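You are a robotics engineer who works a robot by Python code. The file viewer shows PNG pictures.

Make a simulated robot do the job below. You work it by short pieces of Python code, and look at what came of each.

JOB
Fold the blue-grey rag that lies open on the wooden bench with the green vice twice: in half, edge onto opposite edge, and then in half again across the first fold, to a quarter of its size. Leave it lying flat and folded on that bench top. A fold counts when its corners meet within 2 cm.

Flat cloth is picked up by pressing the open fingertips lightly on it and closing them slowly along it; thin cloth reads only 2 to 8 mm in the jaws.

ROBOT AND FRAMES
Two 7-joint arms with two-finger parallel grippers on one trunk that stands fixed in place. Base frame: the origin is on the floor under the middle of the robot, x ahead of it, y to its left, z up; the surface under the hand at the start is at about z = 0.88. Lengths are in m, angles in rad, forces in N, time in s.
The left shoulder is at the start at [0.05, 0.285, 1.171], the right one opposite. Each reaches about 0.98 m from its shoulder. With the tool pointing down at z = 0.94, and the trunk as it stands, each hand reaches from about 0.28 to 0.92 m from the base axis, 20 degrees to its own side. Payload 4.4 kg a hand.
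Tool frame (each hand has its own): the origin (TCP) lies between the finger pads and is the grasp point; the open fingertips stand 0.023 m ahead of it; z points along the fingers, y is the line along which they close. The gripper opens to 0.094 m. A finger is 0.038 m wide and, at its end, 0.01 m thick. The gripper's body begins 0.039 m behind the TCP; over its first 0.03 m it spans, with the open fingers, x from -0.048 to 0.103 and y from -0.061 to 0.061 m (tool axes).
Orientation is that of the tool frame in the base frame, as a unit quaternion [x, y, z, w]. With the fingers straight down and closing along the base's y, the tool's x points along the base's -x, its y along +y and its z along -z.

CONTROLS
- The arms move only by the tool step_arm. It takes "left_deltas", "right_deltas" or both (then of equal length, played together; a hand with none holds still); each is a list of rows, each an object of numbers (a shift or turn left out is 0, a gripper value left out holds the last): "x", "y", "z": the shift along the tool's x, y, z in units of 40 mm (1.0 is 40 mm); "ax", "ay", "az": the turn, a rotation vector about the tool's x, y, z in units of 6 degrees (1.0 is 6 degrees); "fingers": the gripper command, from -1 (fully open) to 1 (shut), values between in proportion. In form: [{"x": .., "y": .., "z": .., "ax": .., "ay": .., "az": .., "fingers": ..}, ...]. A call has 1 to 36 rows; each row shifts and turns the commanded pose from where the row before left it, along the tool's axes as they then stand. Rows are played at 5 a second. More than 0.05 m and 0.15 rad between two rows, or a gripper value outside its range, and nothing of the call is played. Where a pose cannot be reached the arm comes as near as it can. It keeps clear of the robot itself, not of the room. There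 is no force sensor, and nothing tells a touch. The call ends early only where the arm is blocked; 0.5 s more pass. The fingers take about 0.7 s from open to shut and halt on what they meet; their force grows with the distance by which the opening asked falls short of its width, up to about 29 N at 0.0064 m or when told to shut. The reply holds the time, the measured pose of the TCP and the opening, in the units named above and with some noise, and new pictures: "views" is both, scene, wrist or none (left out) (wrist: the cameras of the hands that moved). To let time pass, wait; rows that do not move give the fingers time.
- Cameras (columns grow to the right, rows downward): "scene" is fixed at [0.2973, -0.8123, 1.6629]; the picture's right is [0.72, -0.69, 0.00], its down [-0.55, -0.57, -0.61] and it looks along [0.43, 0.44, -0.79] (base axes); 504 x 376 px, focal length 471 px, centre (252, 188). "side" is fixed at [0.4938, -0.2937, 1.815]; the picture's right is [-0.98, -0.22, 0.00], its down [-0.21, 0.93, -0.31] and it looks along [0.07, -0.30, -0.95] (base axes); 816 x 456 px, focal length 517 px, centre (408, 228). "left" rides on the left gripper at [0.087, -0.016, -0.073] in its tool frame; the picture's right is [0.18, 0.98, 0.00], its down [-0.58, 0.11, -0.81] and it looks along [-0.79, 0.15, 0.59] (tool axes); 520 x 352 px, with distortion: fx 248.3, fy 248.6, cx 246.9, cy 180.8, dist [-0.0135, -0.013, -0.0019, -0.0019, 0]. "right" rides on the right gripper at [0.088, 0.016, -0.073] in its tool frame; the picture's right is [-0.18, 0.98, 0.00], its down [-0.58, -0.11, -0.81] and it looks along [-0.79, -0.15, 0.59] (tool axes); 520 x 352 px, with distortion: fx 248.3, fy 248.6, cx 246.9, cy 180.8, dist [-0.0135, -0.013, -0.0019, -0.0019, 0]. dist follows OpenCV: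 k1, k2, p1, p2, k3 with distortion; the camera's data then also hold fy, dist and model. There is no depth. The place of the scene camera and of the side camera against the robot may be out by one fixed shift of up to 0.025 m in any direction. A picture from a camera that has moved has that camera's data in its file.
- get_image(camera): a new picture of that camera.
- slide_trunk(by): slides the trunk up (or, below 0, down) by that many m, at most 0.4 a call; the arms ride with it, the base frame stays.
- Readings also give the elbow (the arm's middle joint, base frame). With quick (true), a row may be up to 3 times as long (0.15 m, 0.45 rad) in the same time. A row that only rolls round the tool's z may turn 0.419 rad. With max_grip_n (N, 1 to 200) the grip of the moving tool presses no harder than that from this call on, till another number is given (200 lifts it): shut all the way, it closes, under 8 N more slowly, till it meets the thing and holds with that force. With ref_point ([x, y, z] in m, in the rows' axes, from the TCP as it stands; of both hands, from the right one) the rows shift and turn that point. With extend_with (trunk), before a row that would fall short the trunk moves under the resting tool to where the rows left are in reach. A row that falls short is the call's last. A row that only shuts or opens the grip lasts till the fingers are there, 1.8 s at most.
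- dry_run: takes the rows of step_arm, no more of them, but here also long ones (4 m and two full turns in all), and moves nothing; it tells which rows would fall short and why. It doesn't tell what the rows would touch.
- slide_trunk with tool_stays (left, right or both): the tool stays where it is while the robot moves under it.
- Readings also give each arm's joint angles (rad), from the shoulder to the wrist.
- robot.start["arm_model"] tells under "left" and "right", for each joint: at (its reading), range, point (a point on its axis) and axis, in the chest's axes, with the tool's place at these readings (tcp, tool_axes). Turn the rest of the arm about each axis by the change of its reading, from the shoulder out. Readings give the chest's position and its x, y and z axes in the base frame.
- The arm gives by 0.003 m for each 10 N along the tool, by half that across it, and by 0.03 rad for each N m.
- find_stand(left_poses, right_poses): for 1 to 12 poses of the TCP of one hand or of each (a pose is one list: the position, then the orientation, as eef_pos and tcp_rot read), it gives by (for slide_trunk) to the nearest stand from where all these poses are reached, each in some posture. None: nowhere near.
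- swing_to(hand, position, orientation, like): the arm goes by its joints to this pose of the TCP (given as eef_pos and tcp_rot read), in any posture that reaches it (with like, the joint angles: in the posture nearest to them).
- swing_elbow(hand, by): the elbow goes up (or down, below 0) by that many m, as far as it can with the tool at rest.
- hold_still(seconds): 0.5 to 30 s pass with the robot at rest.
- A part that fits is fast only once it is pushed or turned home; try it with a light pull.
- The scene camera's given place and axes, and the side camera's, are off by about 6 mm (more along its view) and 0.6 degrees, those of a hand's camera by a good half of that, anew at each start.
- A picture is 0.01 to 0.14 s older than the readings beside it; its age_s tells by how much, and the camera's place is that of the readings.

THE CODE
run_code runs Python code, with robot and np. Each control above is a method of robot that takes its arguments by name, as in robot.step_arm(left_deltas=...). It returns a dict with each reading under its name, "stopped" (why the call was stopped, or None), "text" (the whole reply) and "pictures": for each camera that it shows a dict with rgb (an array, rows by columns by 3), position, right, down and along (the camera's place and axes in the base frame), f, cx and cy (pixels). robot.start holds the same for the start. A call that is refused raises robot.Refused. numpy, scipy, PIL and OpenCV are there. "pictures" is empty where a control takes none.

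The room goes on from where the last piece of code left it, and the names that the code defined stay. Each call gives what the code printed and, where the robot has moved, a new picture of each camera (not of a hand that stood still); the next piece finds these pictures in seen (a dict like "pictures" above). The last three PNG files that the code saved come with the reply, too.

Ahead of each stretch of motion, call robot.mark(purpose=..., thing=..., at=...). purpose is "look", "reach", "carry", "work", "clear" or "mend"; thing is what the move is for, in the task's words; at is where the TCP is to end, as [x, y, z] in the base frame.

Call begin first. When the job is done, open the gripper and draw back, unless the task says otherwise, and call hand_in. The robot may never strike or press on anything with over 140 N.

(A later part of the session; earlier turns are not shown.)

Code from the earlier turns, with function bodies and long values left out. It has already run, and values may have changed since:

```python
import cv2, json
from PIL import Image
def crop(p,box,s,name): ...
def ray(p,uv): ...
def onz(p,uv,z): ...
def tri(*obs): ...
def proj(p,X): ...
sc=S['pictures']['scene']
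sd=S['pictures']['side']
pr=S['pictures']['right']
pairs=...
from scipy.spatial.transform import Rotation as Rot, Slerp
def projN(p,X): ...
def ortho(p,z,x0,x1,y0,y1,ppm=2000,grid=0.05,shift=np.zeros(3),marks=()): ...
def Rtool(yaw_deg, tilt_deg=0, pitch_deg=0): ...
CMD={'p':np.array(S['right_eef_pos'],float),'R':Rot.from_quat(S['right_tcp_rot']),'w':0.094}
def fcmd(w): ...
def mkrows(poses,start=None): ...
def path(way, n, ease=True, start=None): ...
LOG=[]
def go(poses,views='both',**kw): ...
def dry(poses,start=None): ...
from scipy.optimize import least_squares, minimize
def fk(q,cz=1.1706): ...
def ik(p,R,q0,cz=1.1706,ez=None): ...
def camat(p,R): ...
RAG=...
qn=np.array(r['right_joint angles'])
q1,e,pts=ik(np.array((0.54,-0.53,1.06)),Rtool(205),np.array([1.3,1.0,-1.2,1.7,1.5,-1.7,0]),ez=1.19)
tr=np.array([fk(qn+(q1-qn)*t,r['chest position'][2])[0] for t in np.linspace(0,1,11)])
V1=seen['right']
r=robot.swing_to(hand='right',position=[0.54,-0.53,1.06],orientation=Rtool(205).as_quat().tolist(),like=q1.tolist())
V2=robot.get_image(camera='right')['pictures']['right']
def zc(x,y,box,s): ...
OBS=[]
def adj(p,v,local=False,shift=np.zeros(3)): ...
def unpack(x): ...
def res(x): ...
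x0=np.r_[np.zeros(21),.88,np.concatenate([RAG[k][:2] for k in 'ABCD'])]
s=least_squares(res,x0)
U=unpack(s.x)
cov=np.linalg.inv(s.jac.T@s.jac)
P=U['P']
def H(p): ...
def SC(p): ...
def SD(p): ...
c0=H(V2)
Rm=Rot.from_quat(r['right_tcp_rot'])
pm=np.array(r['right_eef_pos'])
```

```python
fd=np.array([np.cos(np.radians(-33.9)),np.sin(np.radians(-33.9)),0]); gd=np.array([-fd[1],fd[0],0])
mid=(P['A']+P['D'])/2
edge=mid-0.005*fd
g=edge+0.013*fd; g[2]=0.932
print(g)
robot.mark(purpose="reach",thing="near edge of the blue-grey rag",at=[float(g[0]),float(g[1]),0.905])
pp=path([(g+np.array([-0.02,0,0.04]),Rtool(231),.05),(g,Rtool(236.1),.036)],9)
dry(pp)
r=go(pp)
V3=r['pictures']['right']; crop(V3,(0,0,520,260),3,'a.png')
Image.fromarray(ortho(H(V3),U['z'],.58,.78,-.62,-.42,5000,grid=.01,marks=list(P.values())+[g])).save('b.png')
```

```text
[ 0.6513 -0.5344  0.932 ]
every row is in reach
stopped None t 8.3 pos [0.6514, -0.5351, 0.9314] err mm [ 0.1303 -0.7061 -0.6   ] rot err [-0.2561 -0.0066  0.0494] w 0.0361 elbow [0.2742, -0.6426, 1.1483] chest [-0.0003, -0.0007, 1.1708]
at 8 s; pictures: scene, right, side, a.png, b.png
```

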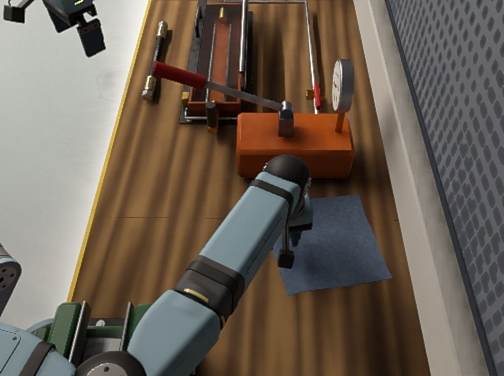

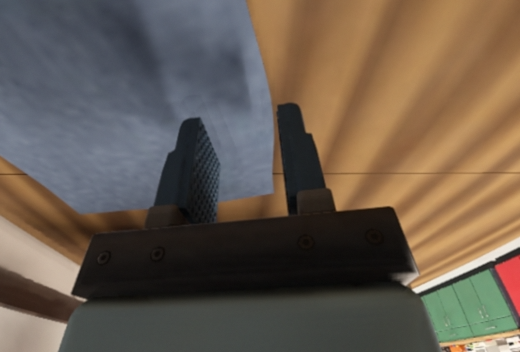

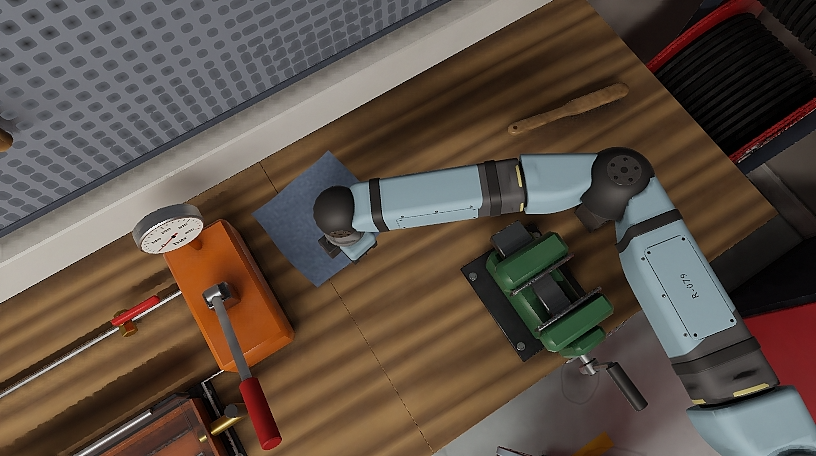

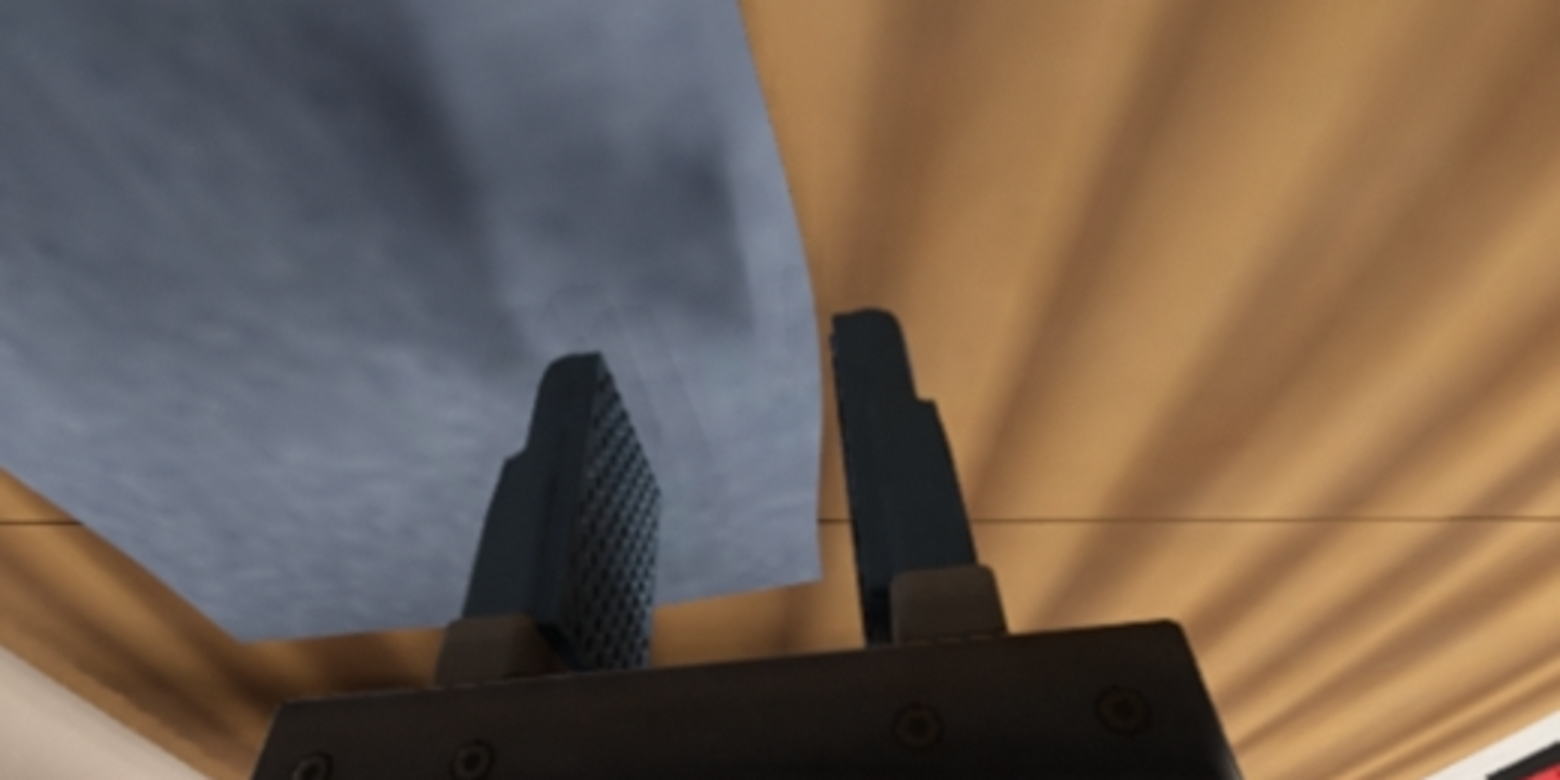

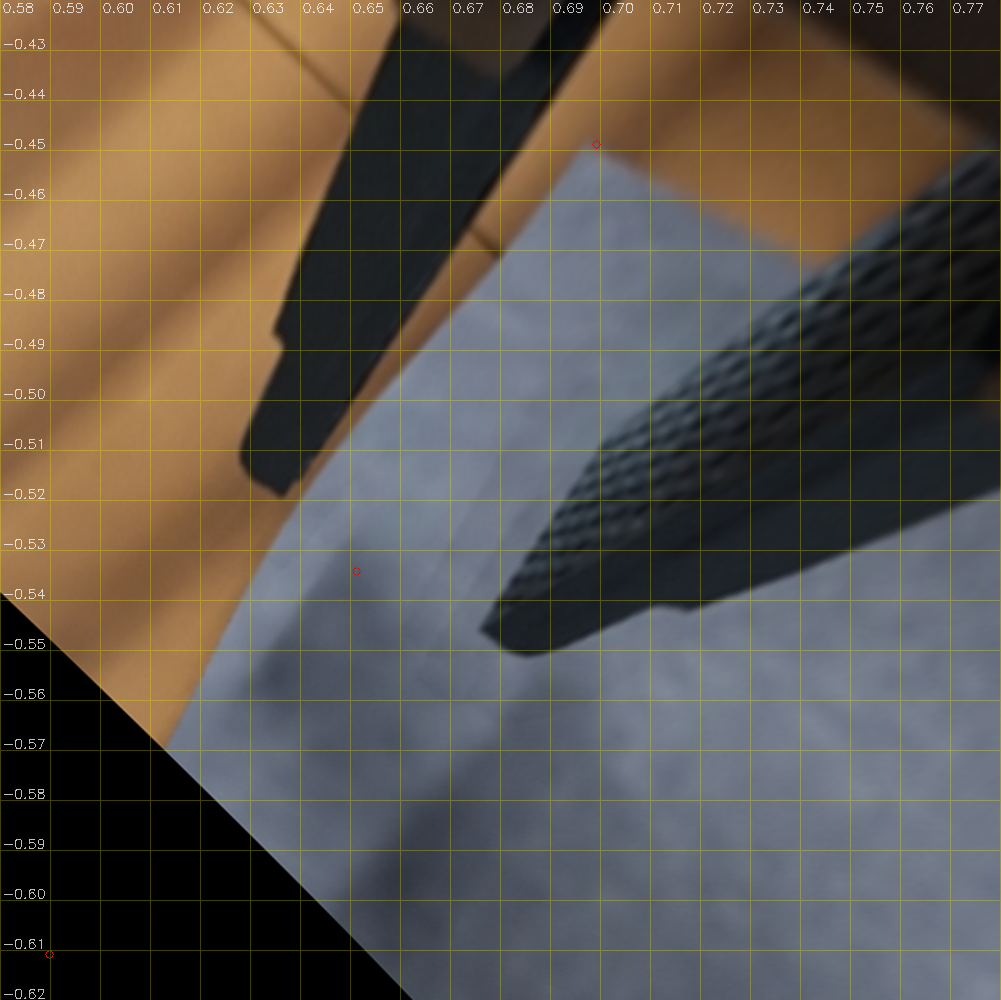

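```python
OBS+= [('h',V3,'A',(821/3,579/3)),('h',V3,'B',(241/3,644/3))]
TIPS=[((145.0,125.6),(1,-.047)),((175.4,170.4),(-1,-.047)),((341.7,95.5),(1,.047)),((333.5,149),(-1,.047)),((199.7,117.3),(1,-.018)),((220.5,165),(-1,-.018)),((277.7,105.3),(1,.018))]
cT=camat(np.zeros(3),Rot.identity())
def res2(x):
    r=list(res(x[:-1])); c=adj(cT,x[:6])
    for uv,(sx,y) in TIPS: r+=list((proj(c,[sx*x[-1],y,0.023])-uv)/1.2)
    r.append((x[-1]-.0185)/.001)
    return np.array(r)
s=least_squares(res2,np.r_[s.x[:30],.0185]); U=unpack(s.x); print(U,s.x[-1]); print(np.round(s.fun,1))
cov=np.linalg.inv(s.jac.T@s.jac); print(np.sqrt(np.diag(cov))[21:]); P=U['P']
# near edge in the fold's frame
V3=robot.get_image(camera='right')['pictures']['right']
im=V3['rgb'].astype(float); bl=im[...,2]-im[...,0]
pts=[]
for v in range(2,190,3):
    row=bl[v,235:282]; hi=row[:5].mean(); 
    i=np.argmax(row<-25); t=(row[i-1]+25)/(row[i-1]-row[i]); u=235+i-1+t+.5
    X=onz(H(V3),(u,v+.5),U['z']); pts.append(((X-g)@gd*1000,(X-g)@fd*1000))
print(np.round(pts,1).tolist())
print({k:(round((v-g)@gd*1000,1),round((v-g)@fd*1000,1)) for k,v in P.items()})
```

```text
{'h': array([ 0.    , -0.0023, -0.0024,  0.0024,  0.0072,  0.0029]), 'sc': array([ 0.0003,  0.0021, -0.0042, -0.0039, -0.0005,  0.0018]), 'sd': array([-0.0013,  0.0002, -0.0018, -0.0012, -0.0044, -0.0006]), 'sh': array([-0.0036, -0.0139,  0.0027]), 'z': np.float64(0.8816747005022577), 'P': {'A': array([ 0.6982, -0.4505,  0.8817]), 'B': array([ 0.8608, -0.5593,  0.8817]), 'C': array([ 0.7524, -0.723 ,  0.8817]), 'D': array([ 0.5887, -0.6126,  0.8817])}} 0.017890042350604617
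[-0.3 -0.4  0.9 -0.2  0.8 -0.7  0.5 -1.1 -0.5  1.3 -0.5  0.4 -0.1  0.3
  1.1  0.2  0.3 -0.4  0.2 -0.3 -0.3 -1.  -0.5 -0.4 -0.2  0.9  0.1  0.7
 -0.1 -0.4  0.2  0.   0.6  0.6 -0.   0.4 -1.  -0.2  0.  -1.2 -1.2  0.6
  1.8  0.7  0.1  0.5 -0.6 -0.6 -0.1  0.3 -0.3  0.1 -0.3 -0.2 -0.6 -0.1
 -0.3 -1.1  0.2  0.1  0.  -0.6 -0.1 -0.2 -0.1  0.3  1.1  1.1 -0.3  0.3
 -0.4 -1.2 -0.  -0.6]
[0.001  0.0007 0.0009 0.0016 0.0008 0.0014 0.001  0.0008 0.0006 0.0003]
[[-51.5, -10.8], [-50.3, -10.9], [-49.2, -11.0], [-48.0, -11.2], [-46.8, -11.3], [-45.5, -11.5], [-44.3, -11.6], [-43.0, -11.7], [-41.7, -11.9], [-40.4, -12.1], [-39.0, -12.3], [-37.7, -12.4], [-36.3, -12.6], [-34.9, -12.8], [-33.4, -13.0], [-32.0, -13.2], [-30.5, -13.3], [-29.0, -13.5], [-27.4, -13.7], [-25.9, -13.9], [-24.2, -14.1], [-22.6, -14.3], [-20.9, -14.5], [-19.2, -14.7], [-17.5, -14.8], [-15.7, -15.0], [-13.9, -15.2], [-12.1, -15.3], [-10.2, -15.5], [-8.3, -15.6], [-6.4, -15.7], [-4.4, -15.8], [-2.3, -15.9], [-0.3, -16.1], [1.9, -16.1], [4.0, -16.2], [6.2, -16.1], [8.5, -16.2], [10.8, -16.1], [13.1, -16.0], [15.5, -15.9], [18.0, -15.8], [20.5, -15.6], [23.1, -15.4], [25.7, -15.1], [28.4, -14.9], [31.2, -14.6], [34.1, -14.3], [37.0, -13.9], [40.0, -13.6], [43.0, -13.1], [46.2, -12.7], [49.5, -12.4], [52.8, -11.8], [56.2, -11.3], [59.8, -10.9], [63.5, -10.4], [67.3, -10.3], [71.2, -9.7], [75.3, -9.4], [79.5, -9.1], [83.9, -8.9], [88.4, -8.8]]
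{'A': (np.float64(95.8), np.float64(-7.9)), 'B': (np.float64(96.2), np.float64(187.8)), 'C': (np.float64(-100.2), np.float64(189.1)), 'D': (np.float64(-99.8), np.float64(-8.3))}
at 8 s; pictures: none, as the robot has not moved
```

```python
g1=g-0.002*gd; 
r=go([(np.r_[g1[:2],z],Rtool(236.1),.036) for z in (0.922,0.912,0.906,0.9025)])
crop(r['pictures']['right'],(100,0,400,240),5,'a.png')
```

```text
stopped None t 9.5 pos [0.6499, -0.5351, 0.9044] err mm [-0.2542  0.9539  1.9   ] rot err [-0.155   0.0473  0.1505] w 0.0358 elbow [0.2708, -0.6424, 1.1384] chest [0.0001, 0.0002, 1.1715]
at 9 s; pictures: scene, right, side, a.png
```

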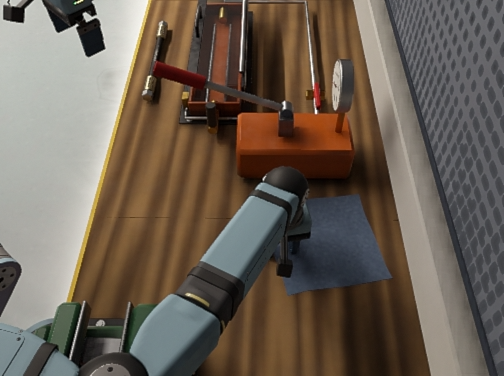

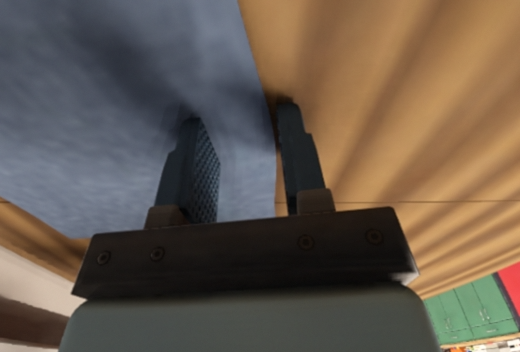

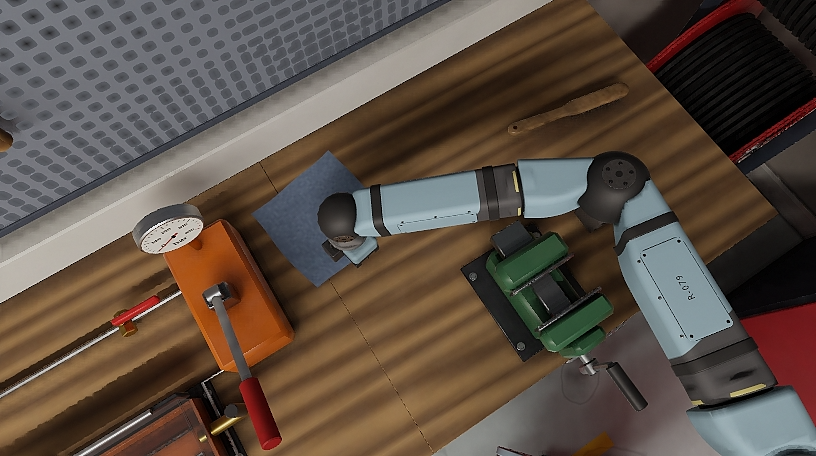

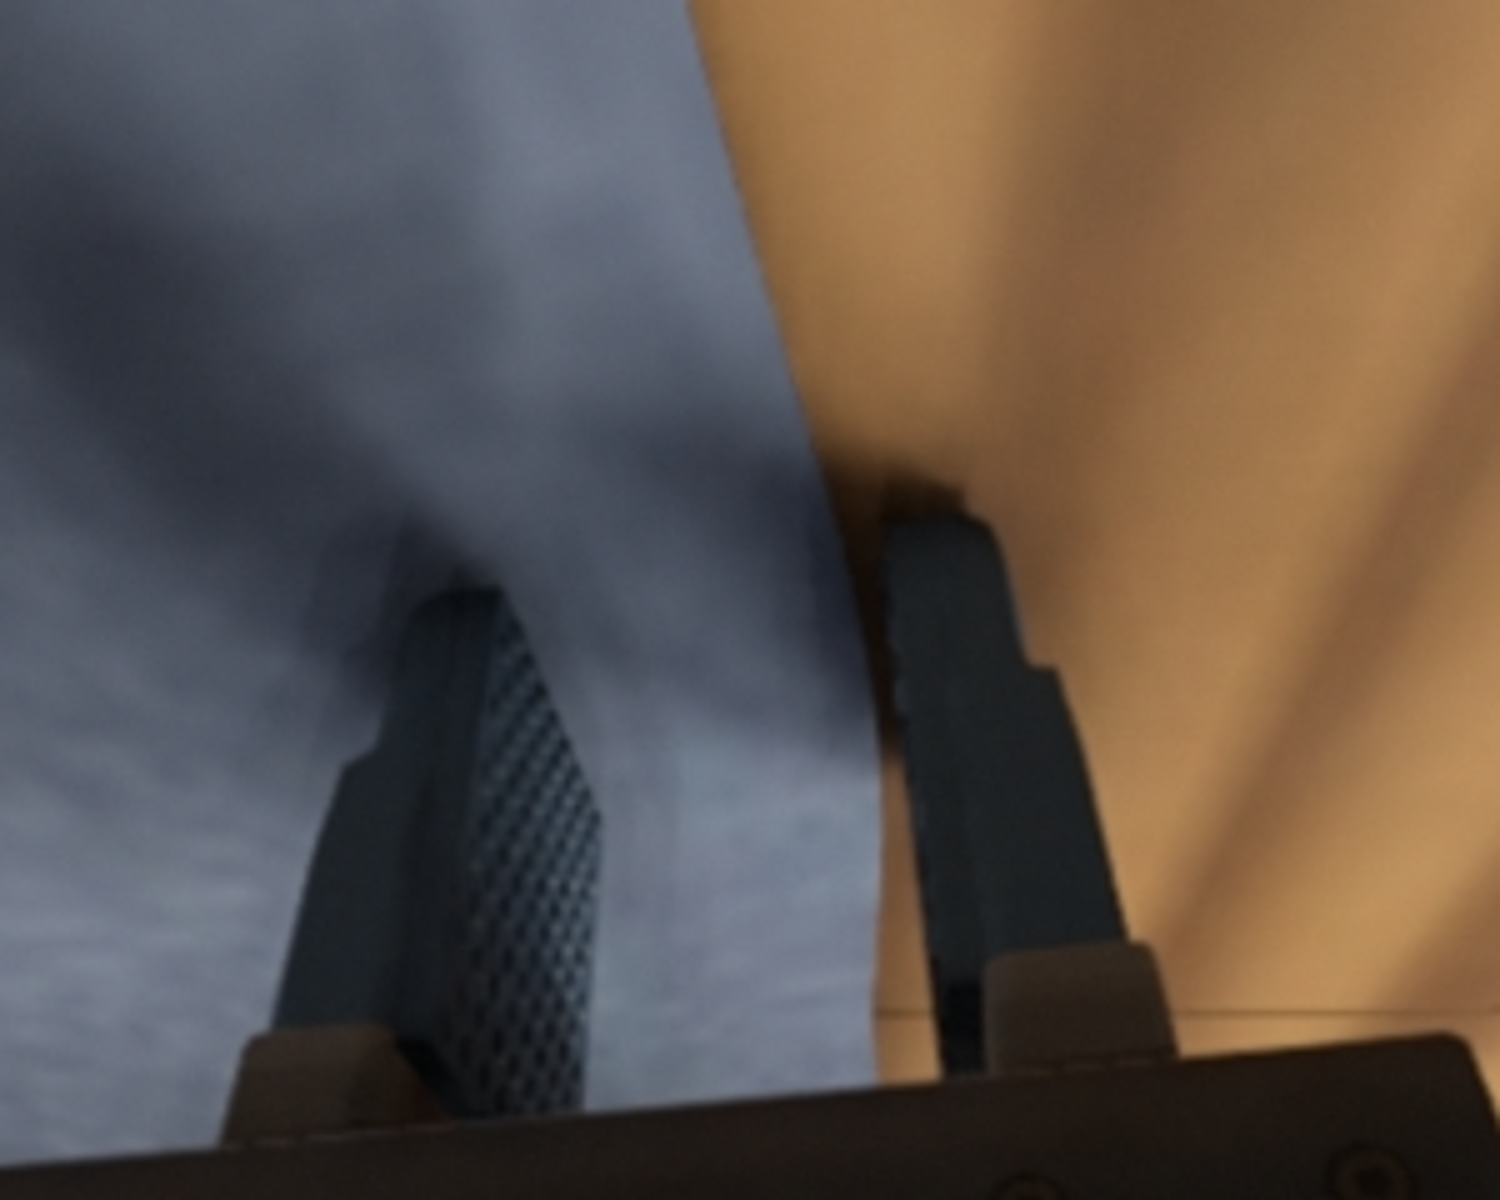

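```python
robot.mark(purpose="work",thing="pinch the near edge of the rag",at=[float(g1[0]),float(g1[1]),0.904])
r=go([(np.r_[g1[:2],0.902],Rtool(236.1),w) for w in (.032,.028,.024,.020,.016)])
crop(r['pictures']['right'],(100,0,400,240),5,'a.png')
```

```text
stopped None t 11.1 pos [0.6501, -0.5369, 0.905] err mm [-0.0542 -0.8461  3.    ] rot err [ 0.3641 -0.1957 -0.0045] w 0.0152 elbow [0.2677, -0.6395, 1.1399] chest [0.0001, 0.0003, 1.1714]
at 11 s; pictures: scene, right, side, a.png
```

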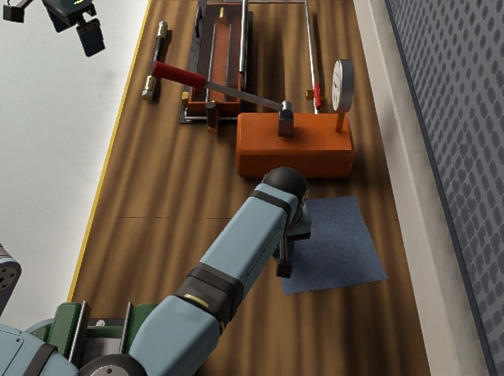

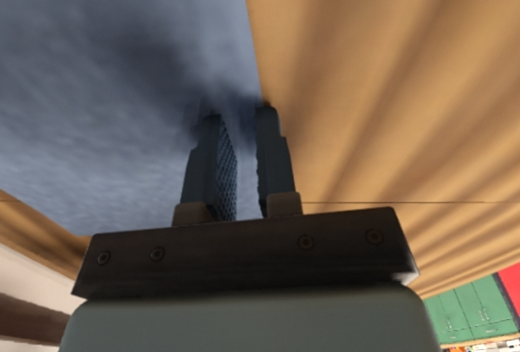

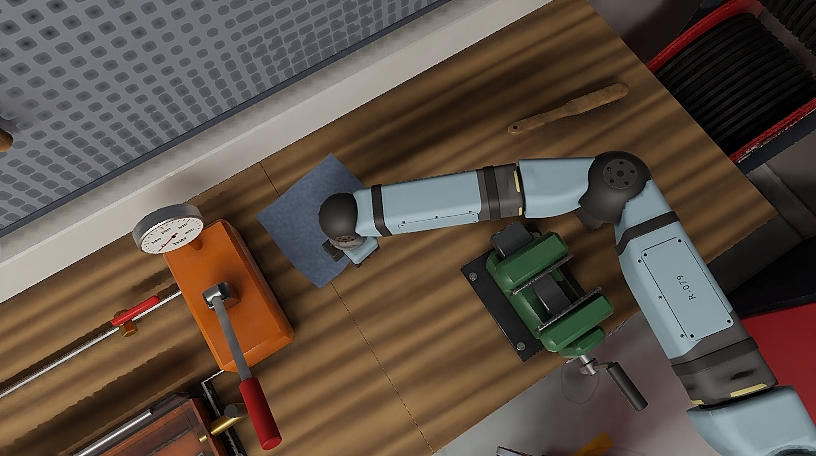

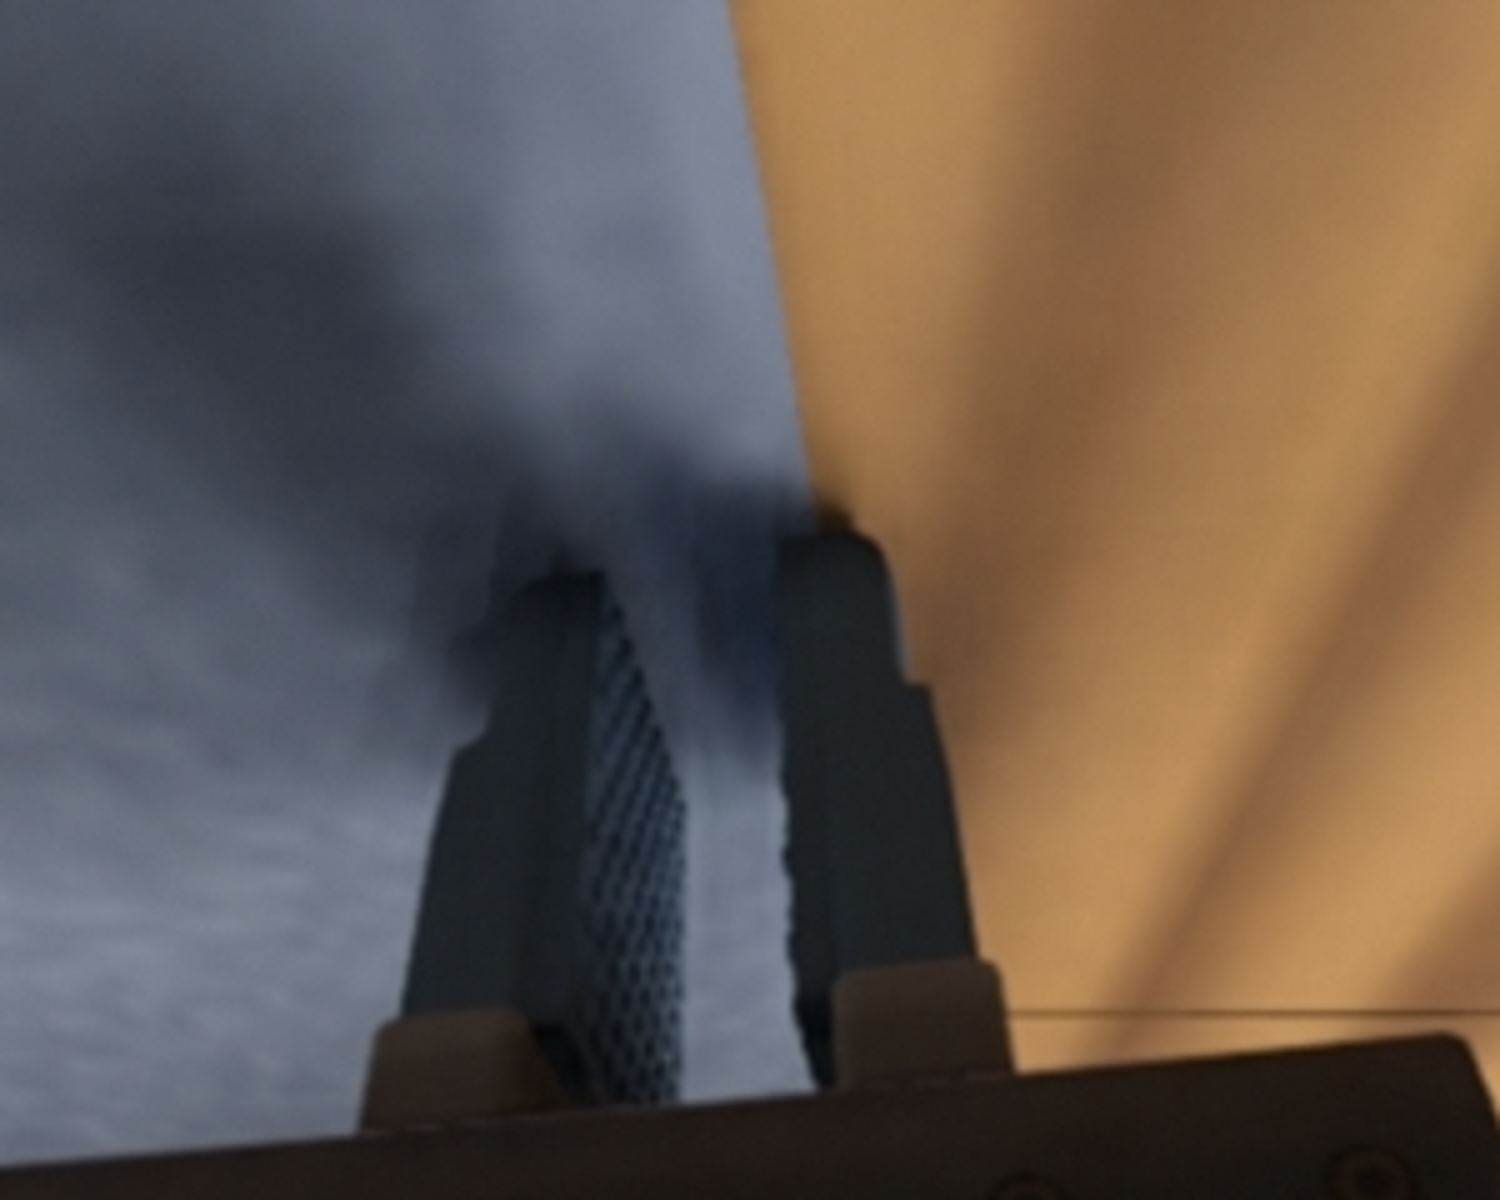

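```python
def avg(cam,n=4):
    ps=[robot.get_image(camera=cam)['pictures'][cam] for i in range(n)]
    p=dict(ps[-1]); p['rgb']=np.mean([q['rgb'].astype(float) for q in ps],0); return p
def enh(p,box,s,name,lo=0,hi=160,gam=.8):
    q=dict(p); q['rgb']=255*np.clip((p['rgb'].astype(float)-lo)/(hi-lo),0,1)**gam; crop(q,box,s,name)
h=avg('right'); enh(h,(170,20,330,200),7,'a.png')
sdn=avg('side')
Image.fromarray(ortho(SD(sdn),U['z'],.55,.9,-.76,-.42,3000,marks=list(P.values()))).save('b.png')
scn=avg('scene'); enh(scn,(255,185,400,305),8,'c.png')
```

```text
at 11 s; pictures: a.png, b.png, c.png
```

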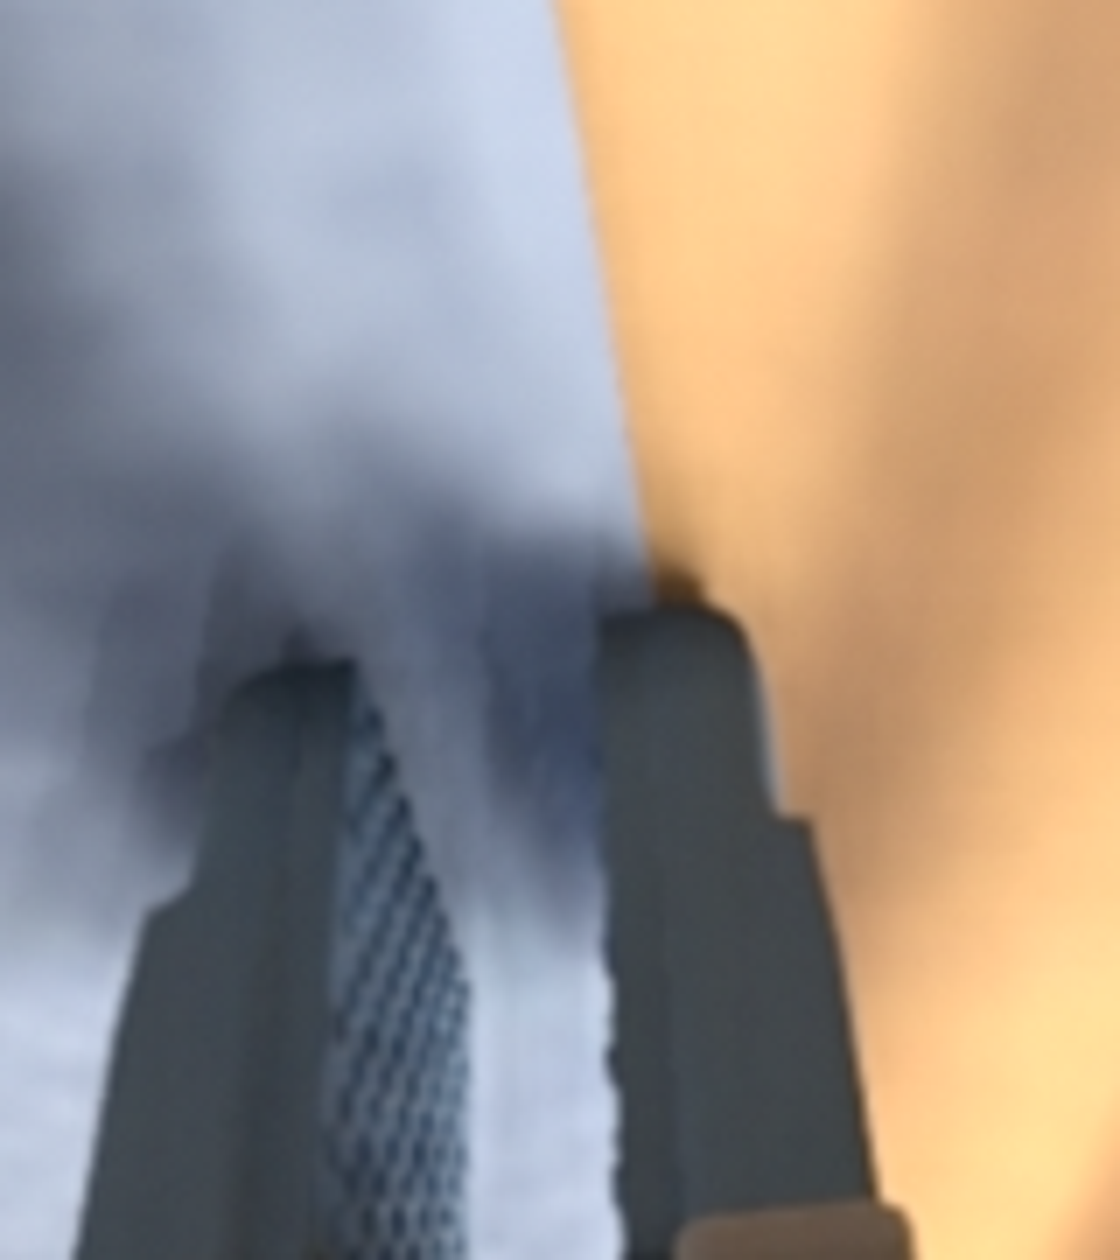

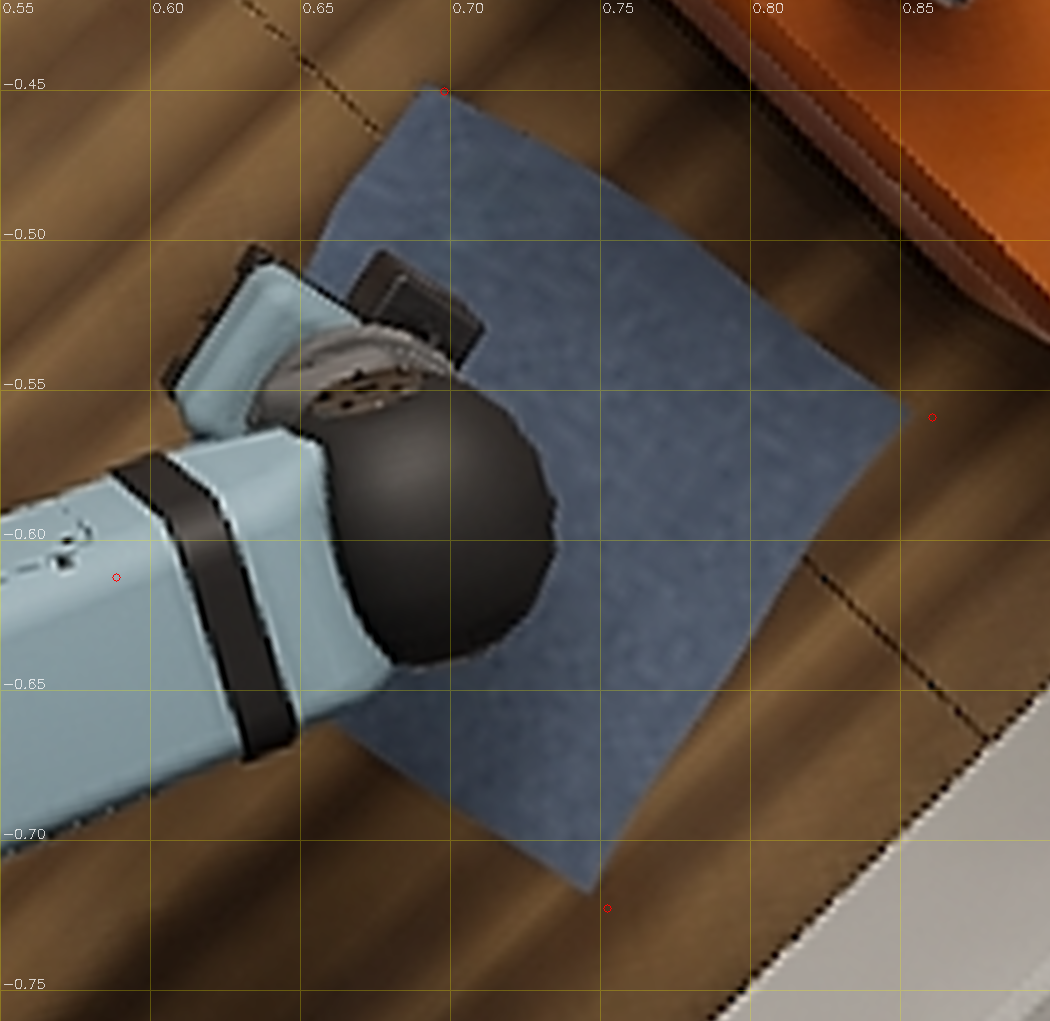

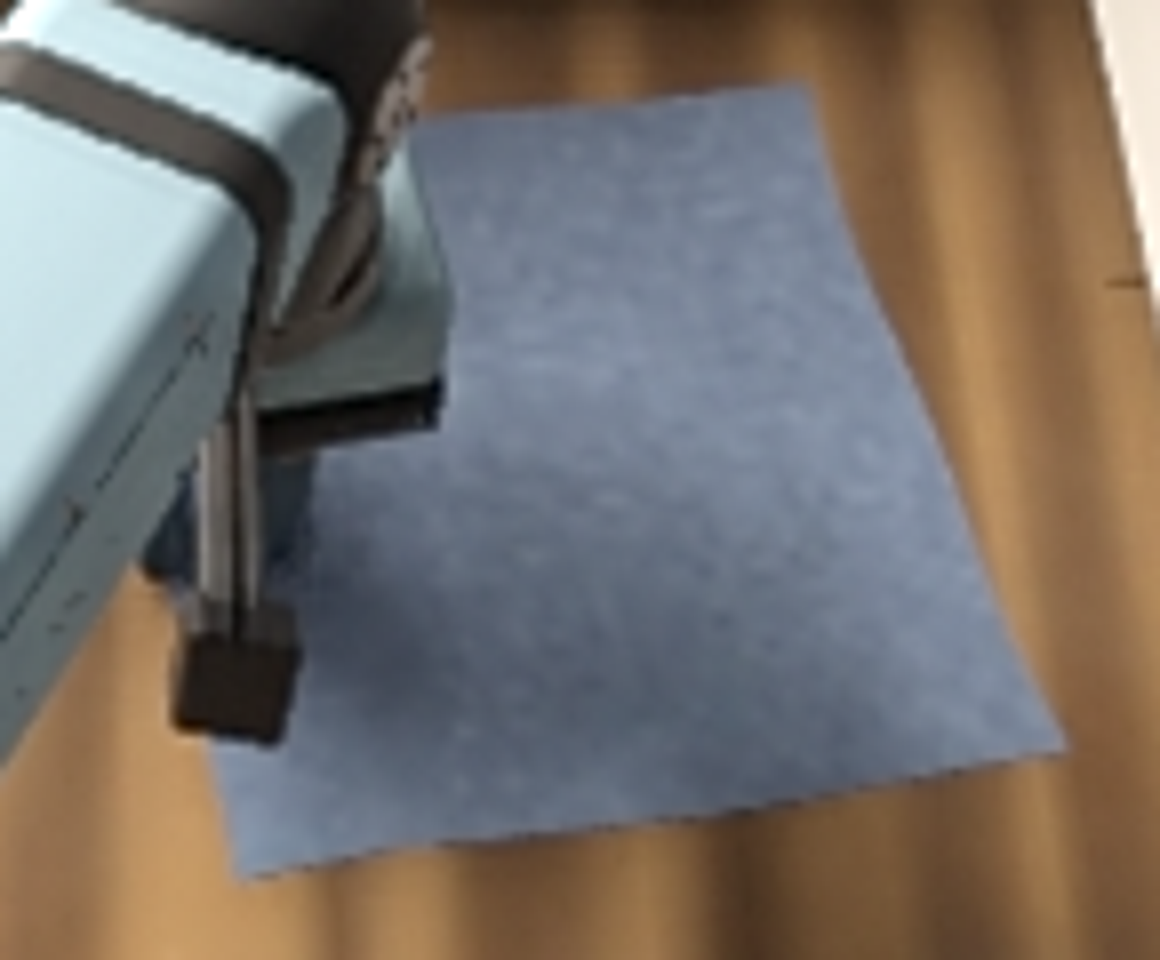

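```python
r=go([(np.r_[g1[:2],0.902],Rtool(236.1),w) for w in (.012,.008,.004,0,0)])
h=avg('right'); enh(h,(170,20,330,200),7,'a.png')
```

```text
stopped None t 13.5 pos [0.6512, -0.5347, 0.9054] err mm [1.0458 1.3539 3.4   ] rot err [ 0.3641 -0.1957 -0.0045] w 0.0002 elbow [0.2739, -0.641, 1.1433] chest [0.0005, 0.0017, 1.1727]
at 14 s; pictures: scene, right, side, a.png
```

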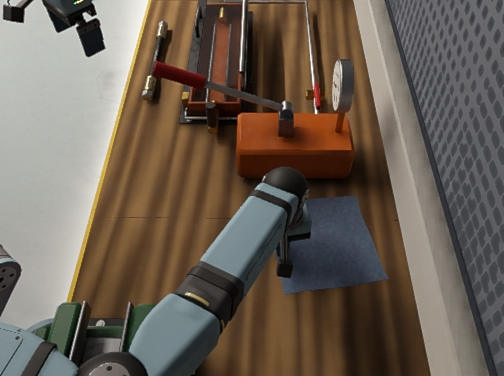

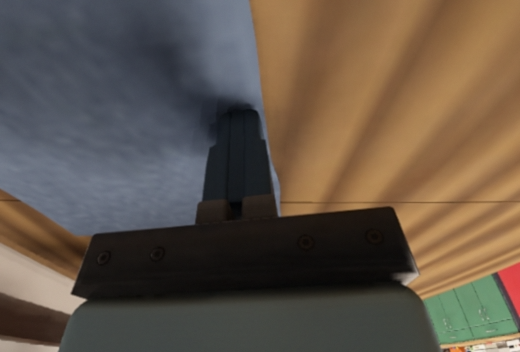

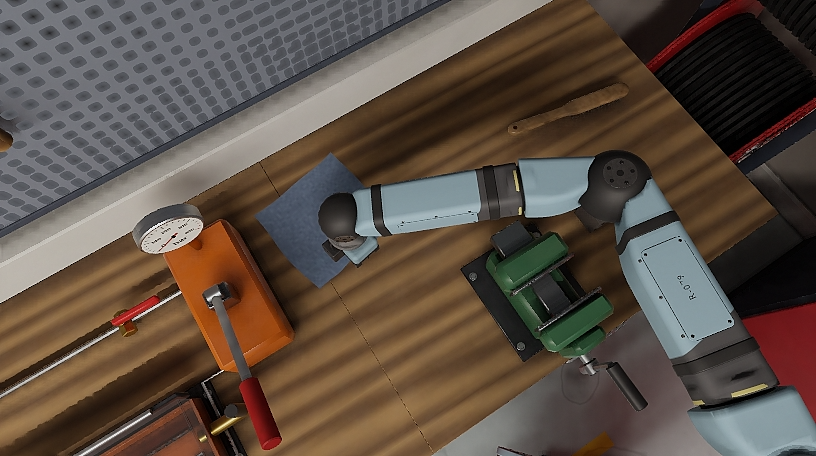

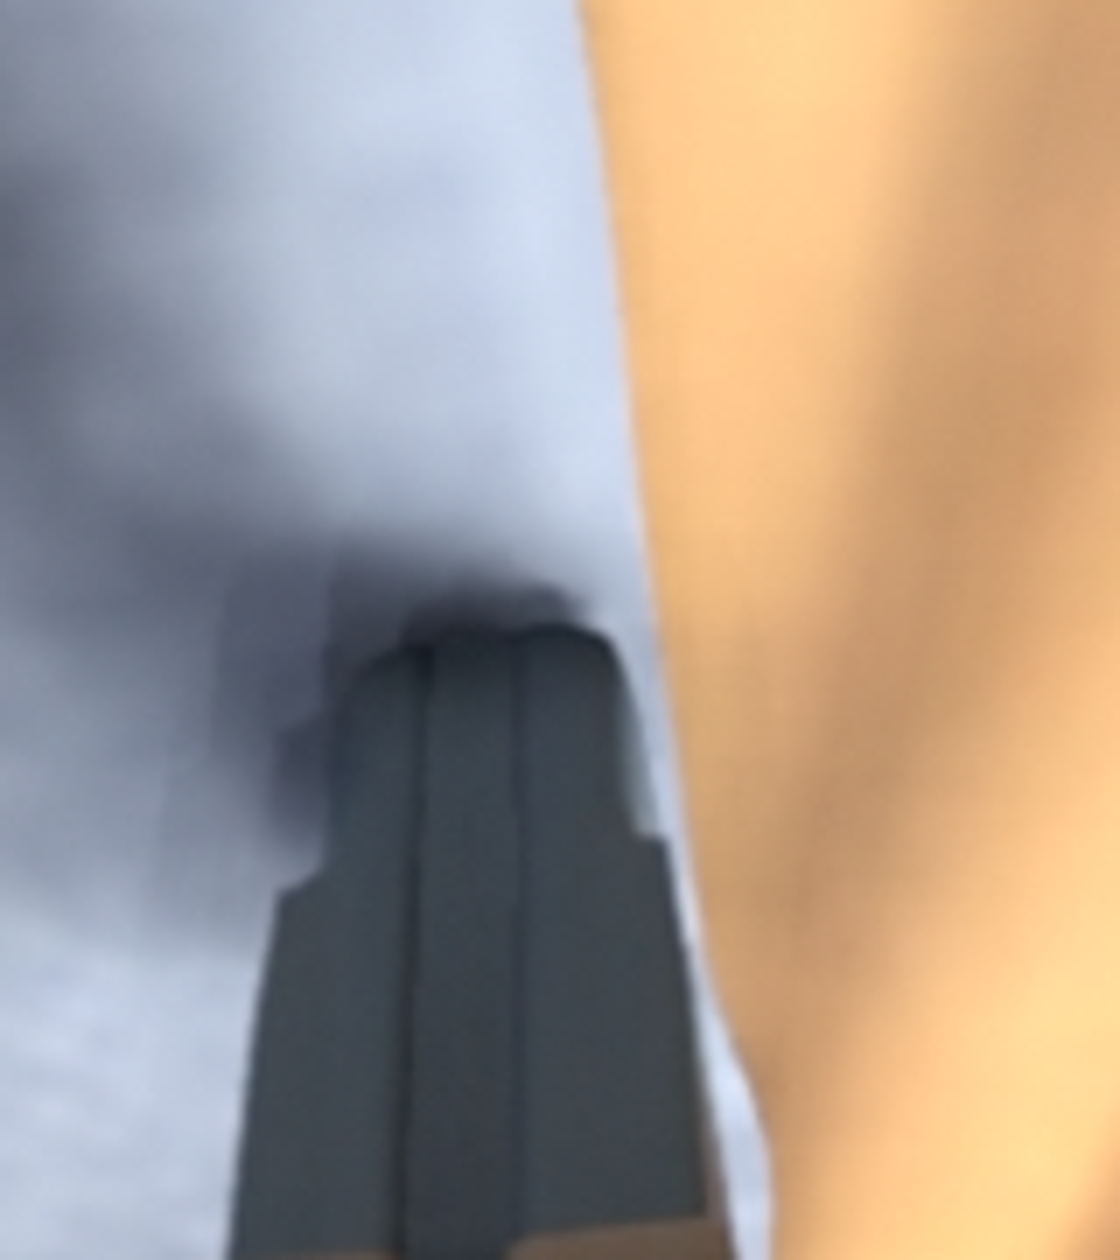

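```python
def orthoF(p,z,o,f0,f1,g0,g1_,ppm=4000,grid=0.01,fdv=None,marks=()):
    # top view in the fold's frame: right = fd, up = gd
    fv=fd if fdv is None else fdv; gv=np.array([-fv[1],fv[0],0])
    a=np.arange(f0,f1,1/ppm); b=np.arange(g1_,g0,-1/ppm); A,B=np.meshgrid(a,b)
    X=np.array([o[0],o[1],z])+A[...,None]*fv+B[...,None]*gv
    u,v=projN(p,X)
    im=cv2.remap(np.ascontiguousarray(p['rgb'].astype(np.float32)),(u-.5).astype(np.float32),(v-.5).astype(np.float32),cv2.INTER_CUBIC)
    if grid:
        im=np.clip(im*1.4,0,255).astype(np.uint8); ov=im.copy()
        for x in np.arange(np.ceil(f0/grid)*grid,f1,grid):
            c=int(round((x-f0)*ppm)); cv2.line(ov,(c,0),(c,im.shape[0]),(255,255,0),1)
            for t in (im,ov): cv2.putText(t,'%d'%round(x*1000),(c+2,12),0,.4,(255,255,255),1)
        for y in np.arange(np.ceil(g0/grid)*grid,g1_,grid):
            rr=int(round((g1_-y)*ppm)); cv2.line(ov,(0,rr),(im.shape[1],rr),(255,255,0),1)
            for t in (im,ov): cv2.putText(t,'%d'%round(y*1000),(2,rr-2),0,.4,(255,255,255),1)
        im=cv2.addWeighted(im,.8,ov,.2,0)
        for m in marks:
            d=np.array(m)-np.array([o[0],o[1],z]); cv2.circle(im,(int((d@fv-f0)*ppm),int((g1_-d@gv)*ppm)),4,(255,0,0),1)
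    return im
im=h['rgb']; bl=im[...,2]-im[...,0]; pts=[]
for v in range(2,200,4):
    row=bl[v,240:290]; i=np.argmax(row<-25); t=(row[i-1]+25)/(row[i-1]-row[i]); u=240+i-1+t+.5
    X=onz(H(h),(u,v+.5),U['z']); pts.append(((X-g1)@gd*1000,(X-g1)@fd*1000))
print(np.round(pts,1).tolist())
ims=[]
for p in (H(V3),H(LOG[-3]['pictures']['right']),H(h)):
    a=orthoF(p,U['z'],g1,-.03,.11,-.06,.11,ppm=3500,grid=0).mean(2)
    d=cv2.GaussianBlur(a,(0,0),2.5)/cv2.GaussianBlur(a,(0,0),14)
    ims.append(np.clip(128+(d-1)*3500,0,255))
Image.fromarray(np.hstack(ims).astype(np.uint8)).save('a.png')
sdn=avg('side')
Image.fromarray(np.hstack([orthoF(SD(p),U['z'],g1,-.04,.21,-.12,.12,ppm=3200,grid=.02) for p in (sd,sdn)])).save('b.png')
```

```text
[[-59.2, -12.2], [-58.0, -12.2], [-56.8, -12.3], [-55.6, -12.3], [-54.3, -12.3], [-53.1, -12.4], [-51.8, -12.4], [-50.4, -12.4], [-49.1, -12.4], [-47.7, -12.4], [-46.2, -12.4], [-44.8, -12.3], [-43.3, -12.3], [-41.7, -12.2], [-40.2, -12.2], [-38.6, -12.1], [-36.9, -12.0], [-35.2, -11.9], [-33.5, -11.9], [-31.7, -11.8], [-29.9, -11.7], [-28.0, -11.6], [-26.0, -11.5], [-24.0, -11.5], [-22.0, -11.4], [-19.8, -11.4], [-17.6, -11.4], [-15.3, -11.4], [-13.0, -11.4], [-10.6, -11.4], [-8.0, -11.4], [-5.5, -11.4], [-2.8, -11.4], [-0.0, -11.4], [2.9, -11.3], [5.8, -11.3], [8.9, -11.2], [12.1, -11.2], [15.4, -11.2], [18.9, -11.3], [22.6, -11.6], [26.4, -12.1], [30.4, -12.7], [34.6, -13.3], [39.0, -13.8], [43.5, -14.1], [48.1, -14.1], [52.9, -13.9], [58.0, -13.6], [63.2, -13.1]]
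at 14 s; pictures: a.png, b.png
```

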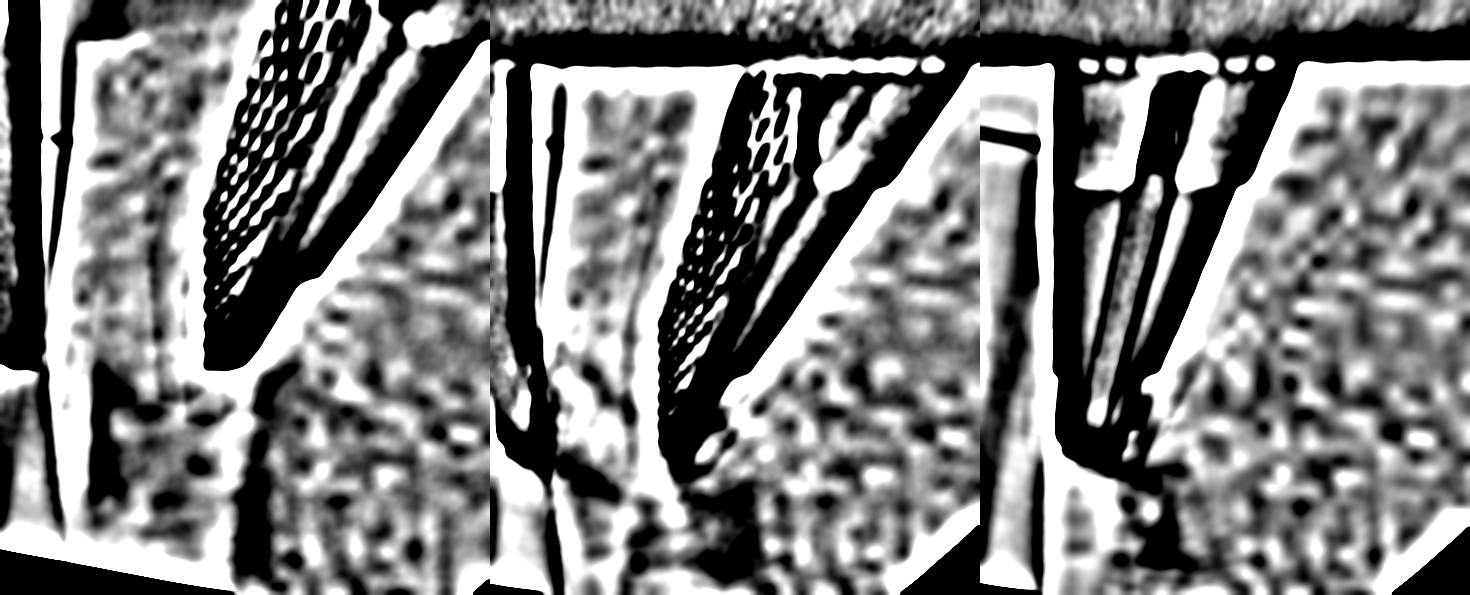

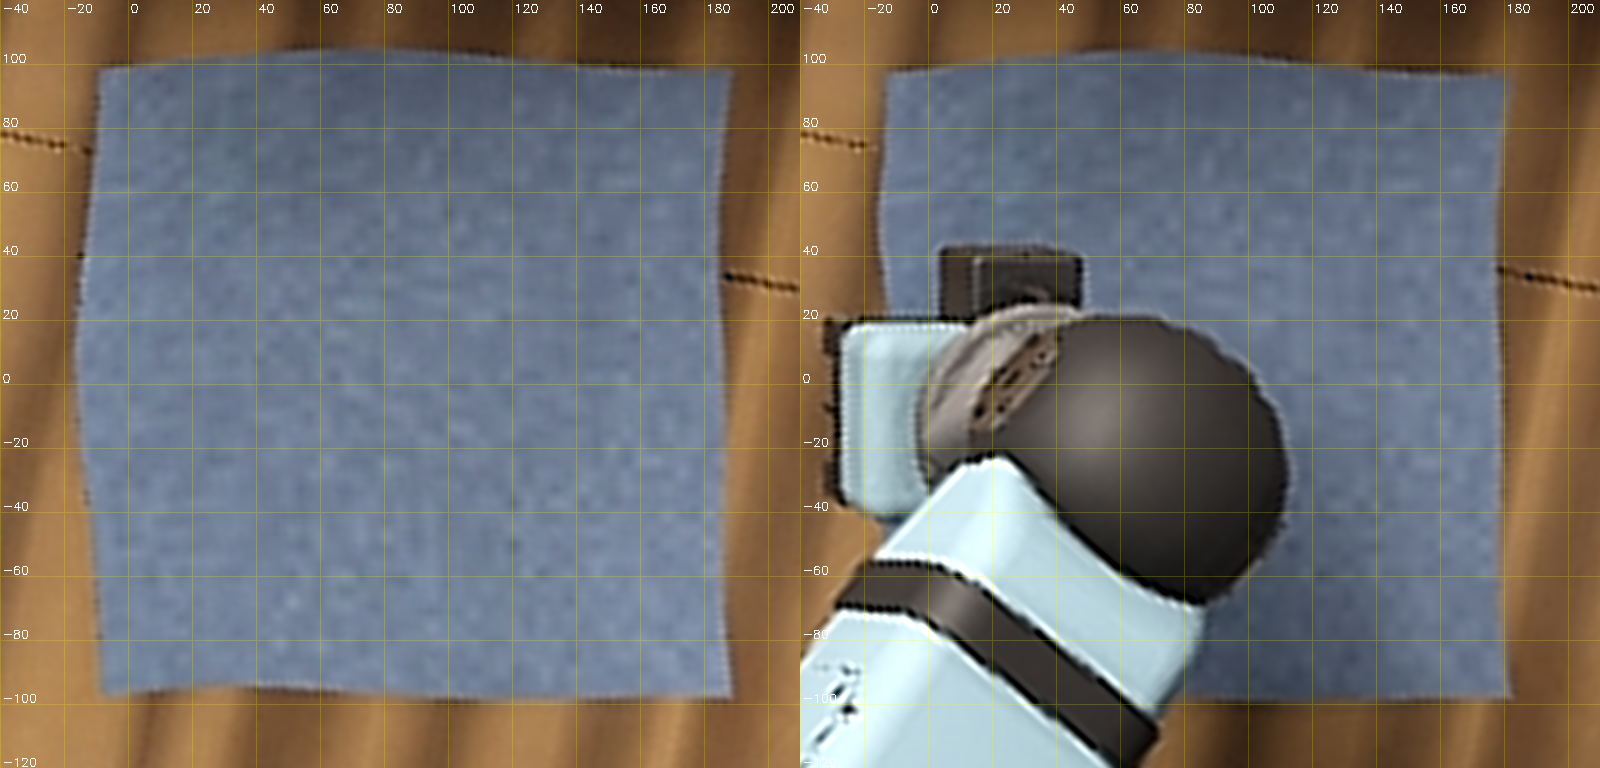

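```python
import time, os, shutil, importlib.util, sys
print(os.cpu_count(), sys.version)
print({k:shutil.which(k) for k in ('gcc','cc','clang','g++')},{k:bool(importlib.util.find_spec(k)) for k in ('numba','matplotlib')})
```

```text
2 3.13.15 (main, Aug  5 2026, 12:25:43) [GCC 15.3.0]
{'gcc': None, 'cc': None, 'clang': None, 'g++': None} {'numba': False, 'matplotlib': False}
at 14 s; pictures: none, as the robot has not moved
```

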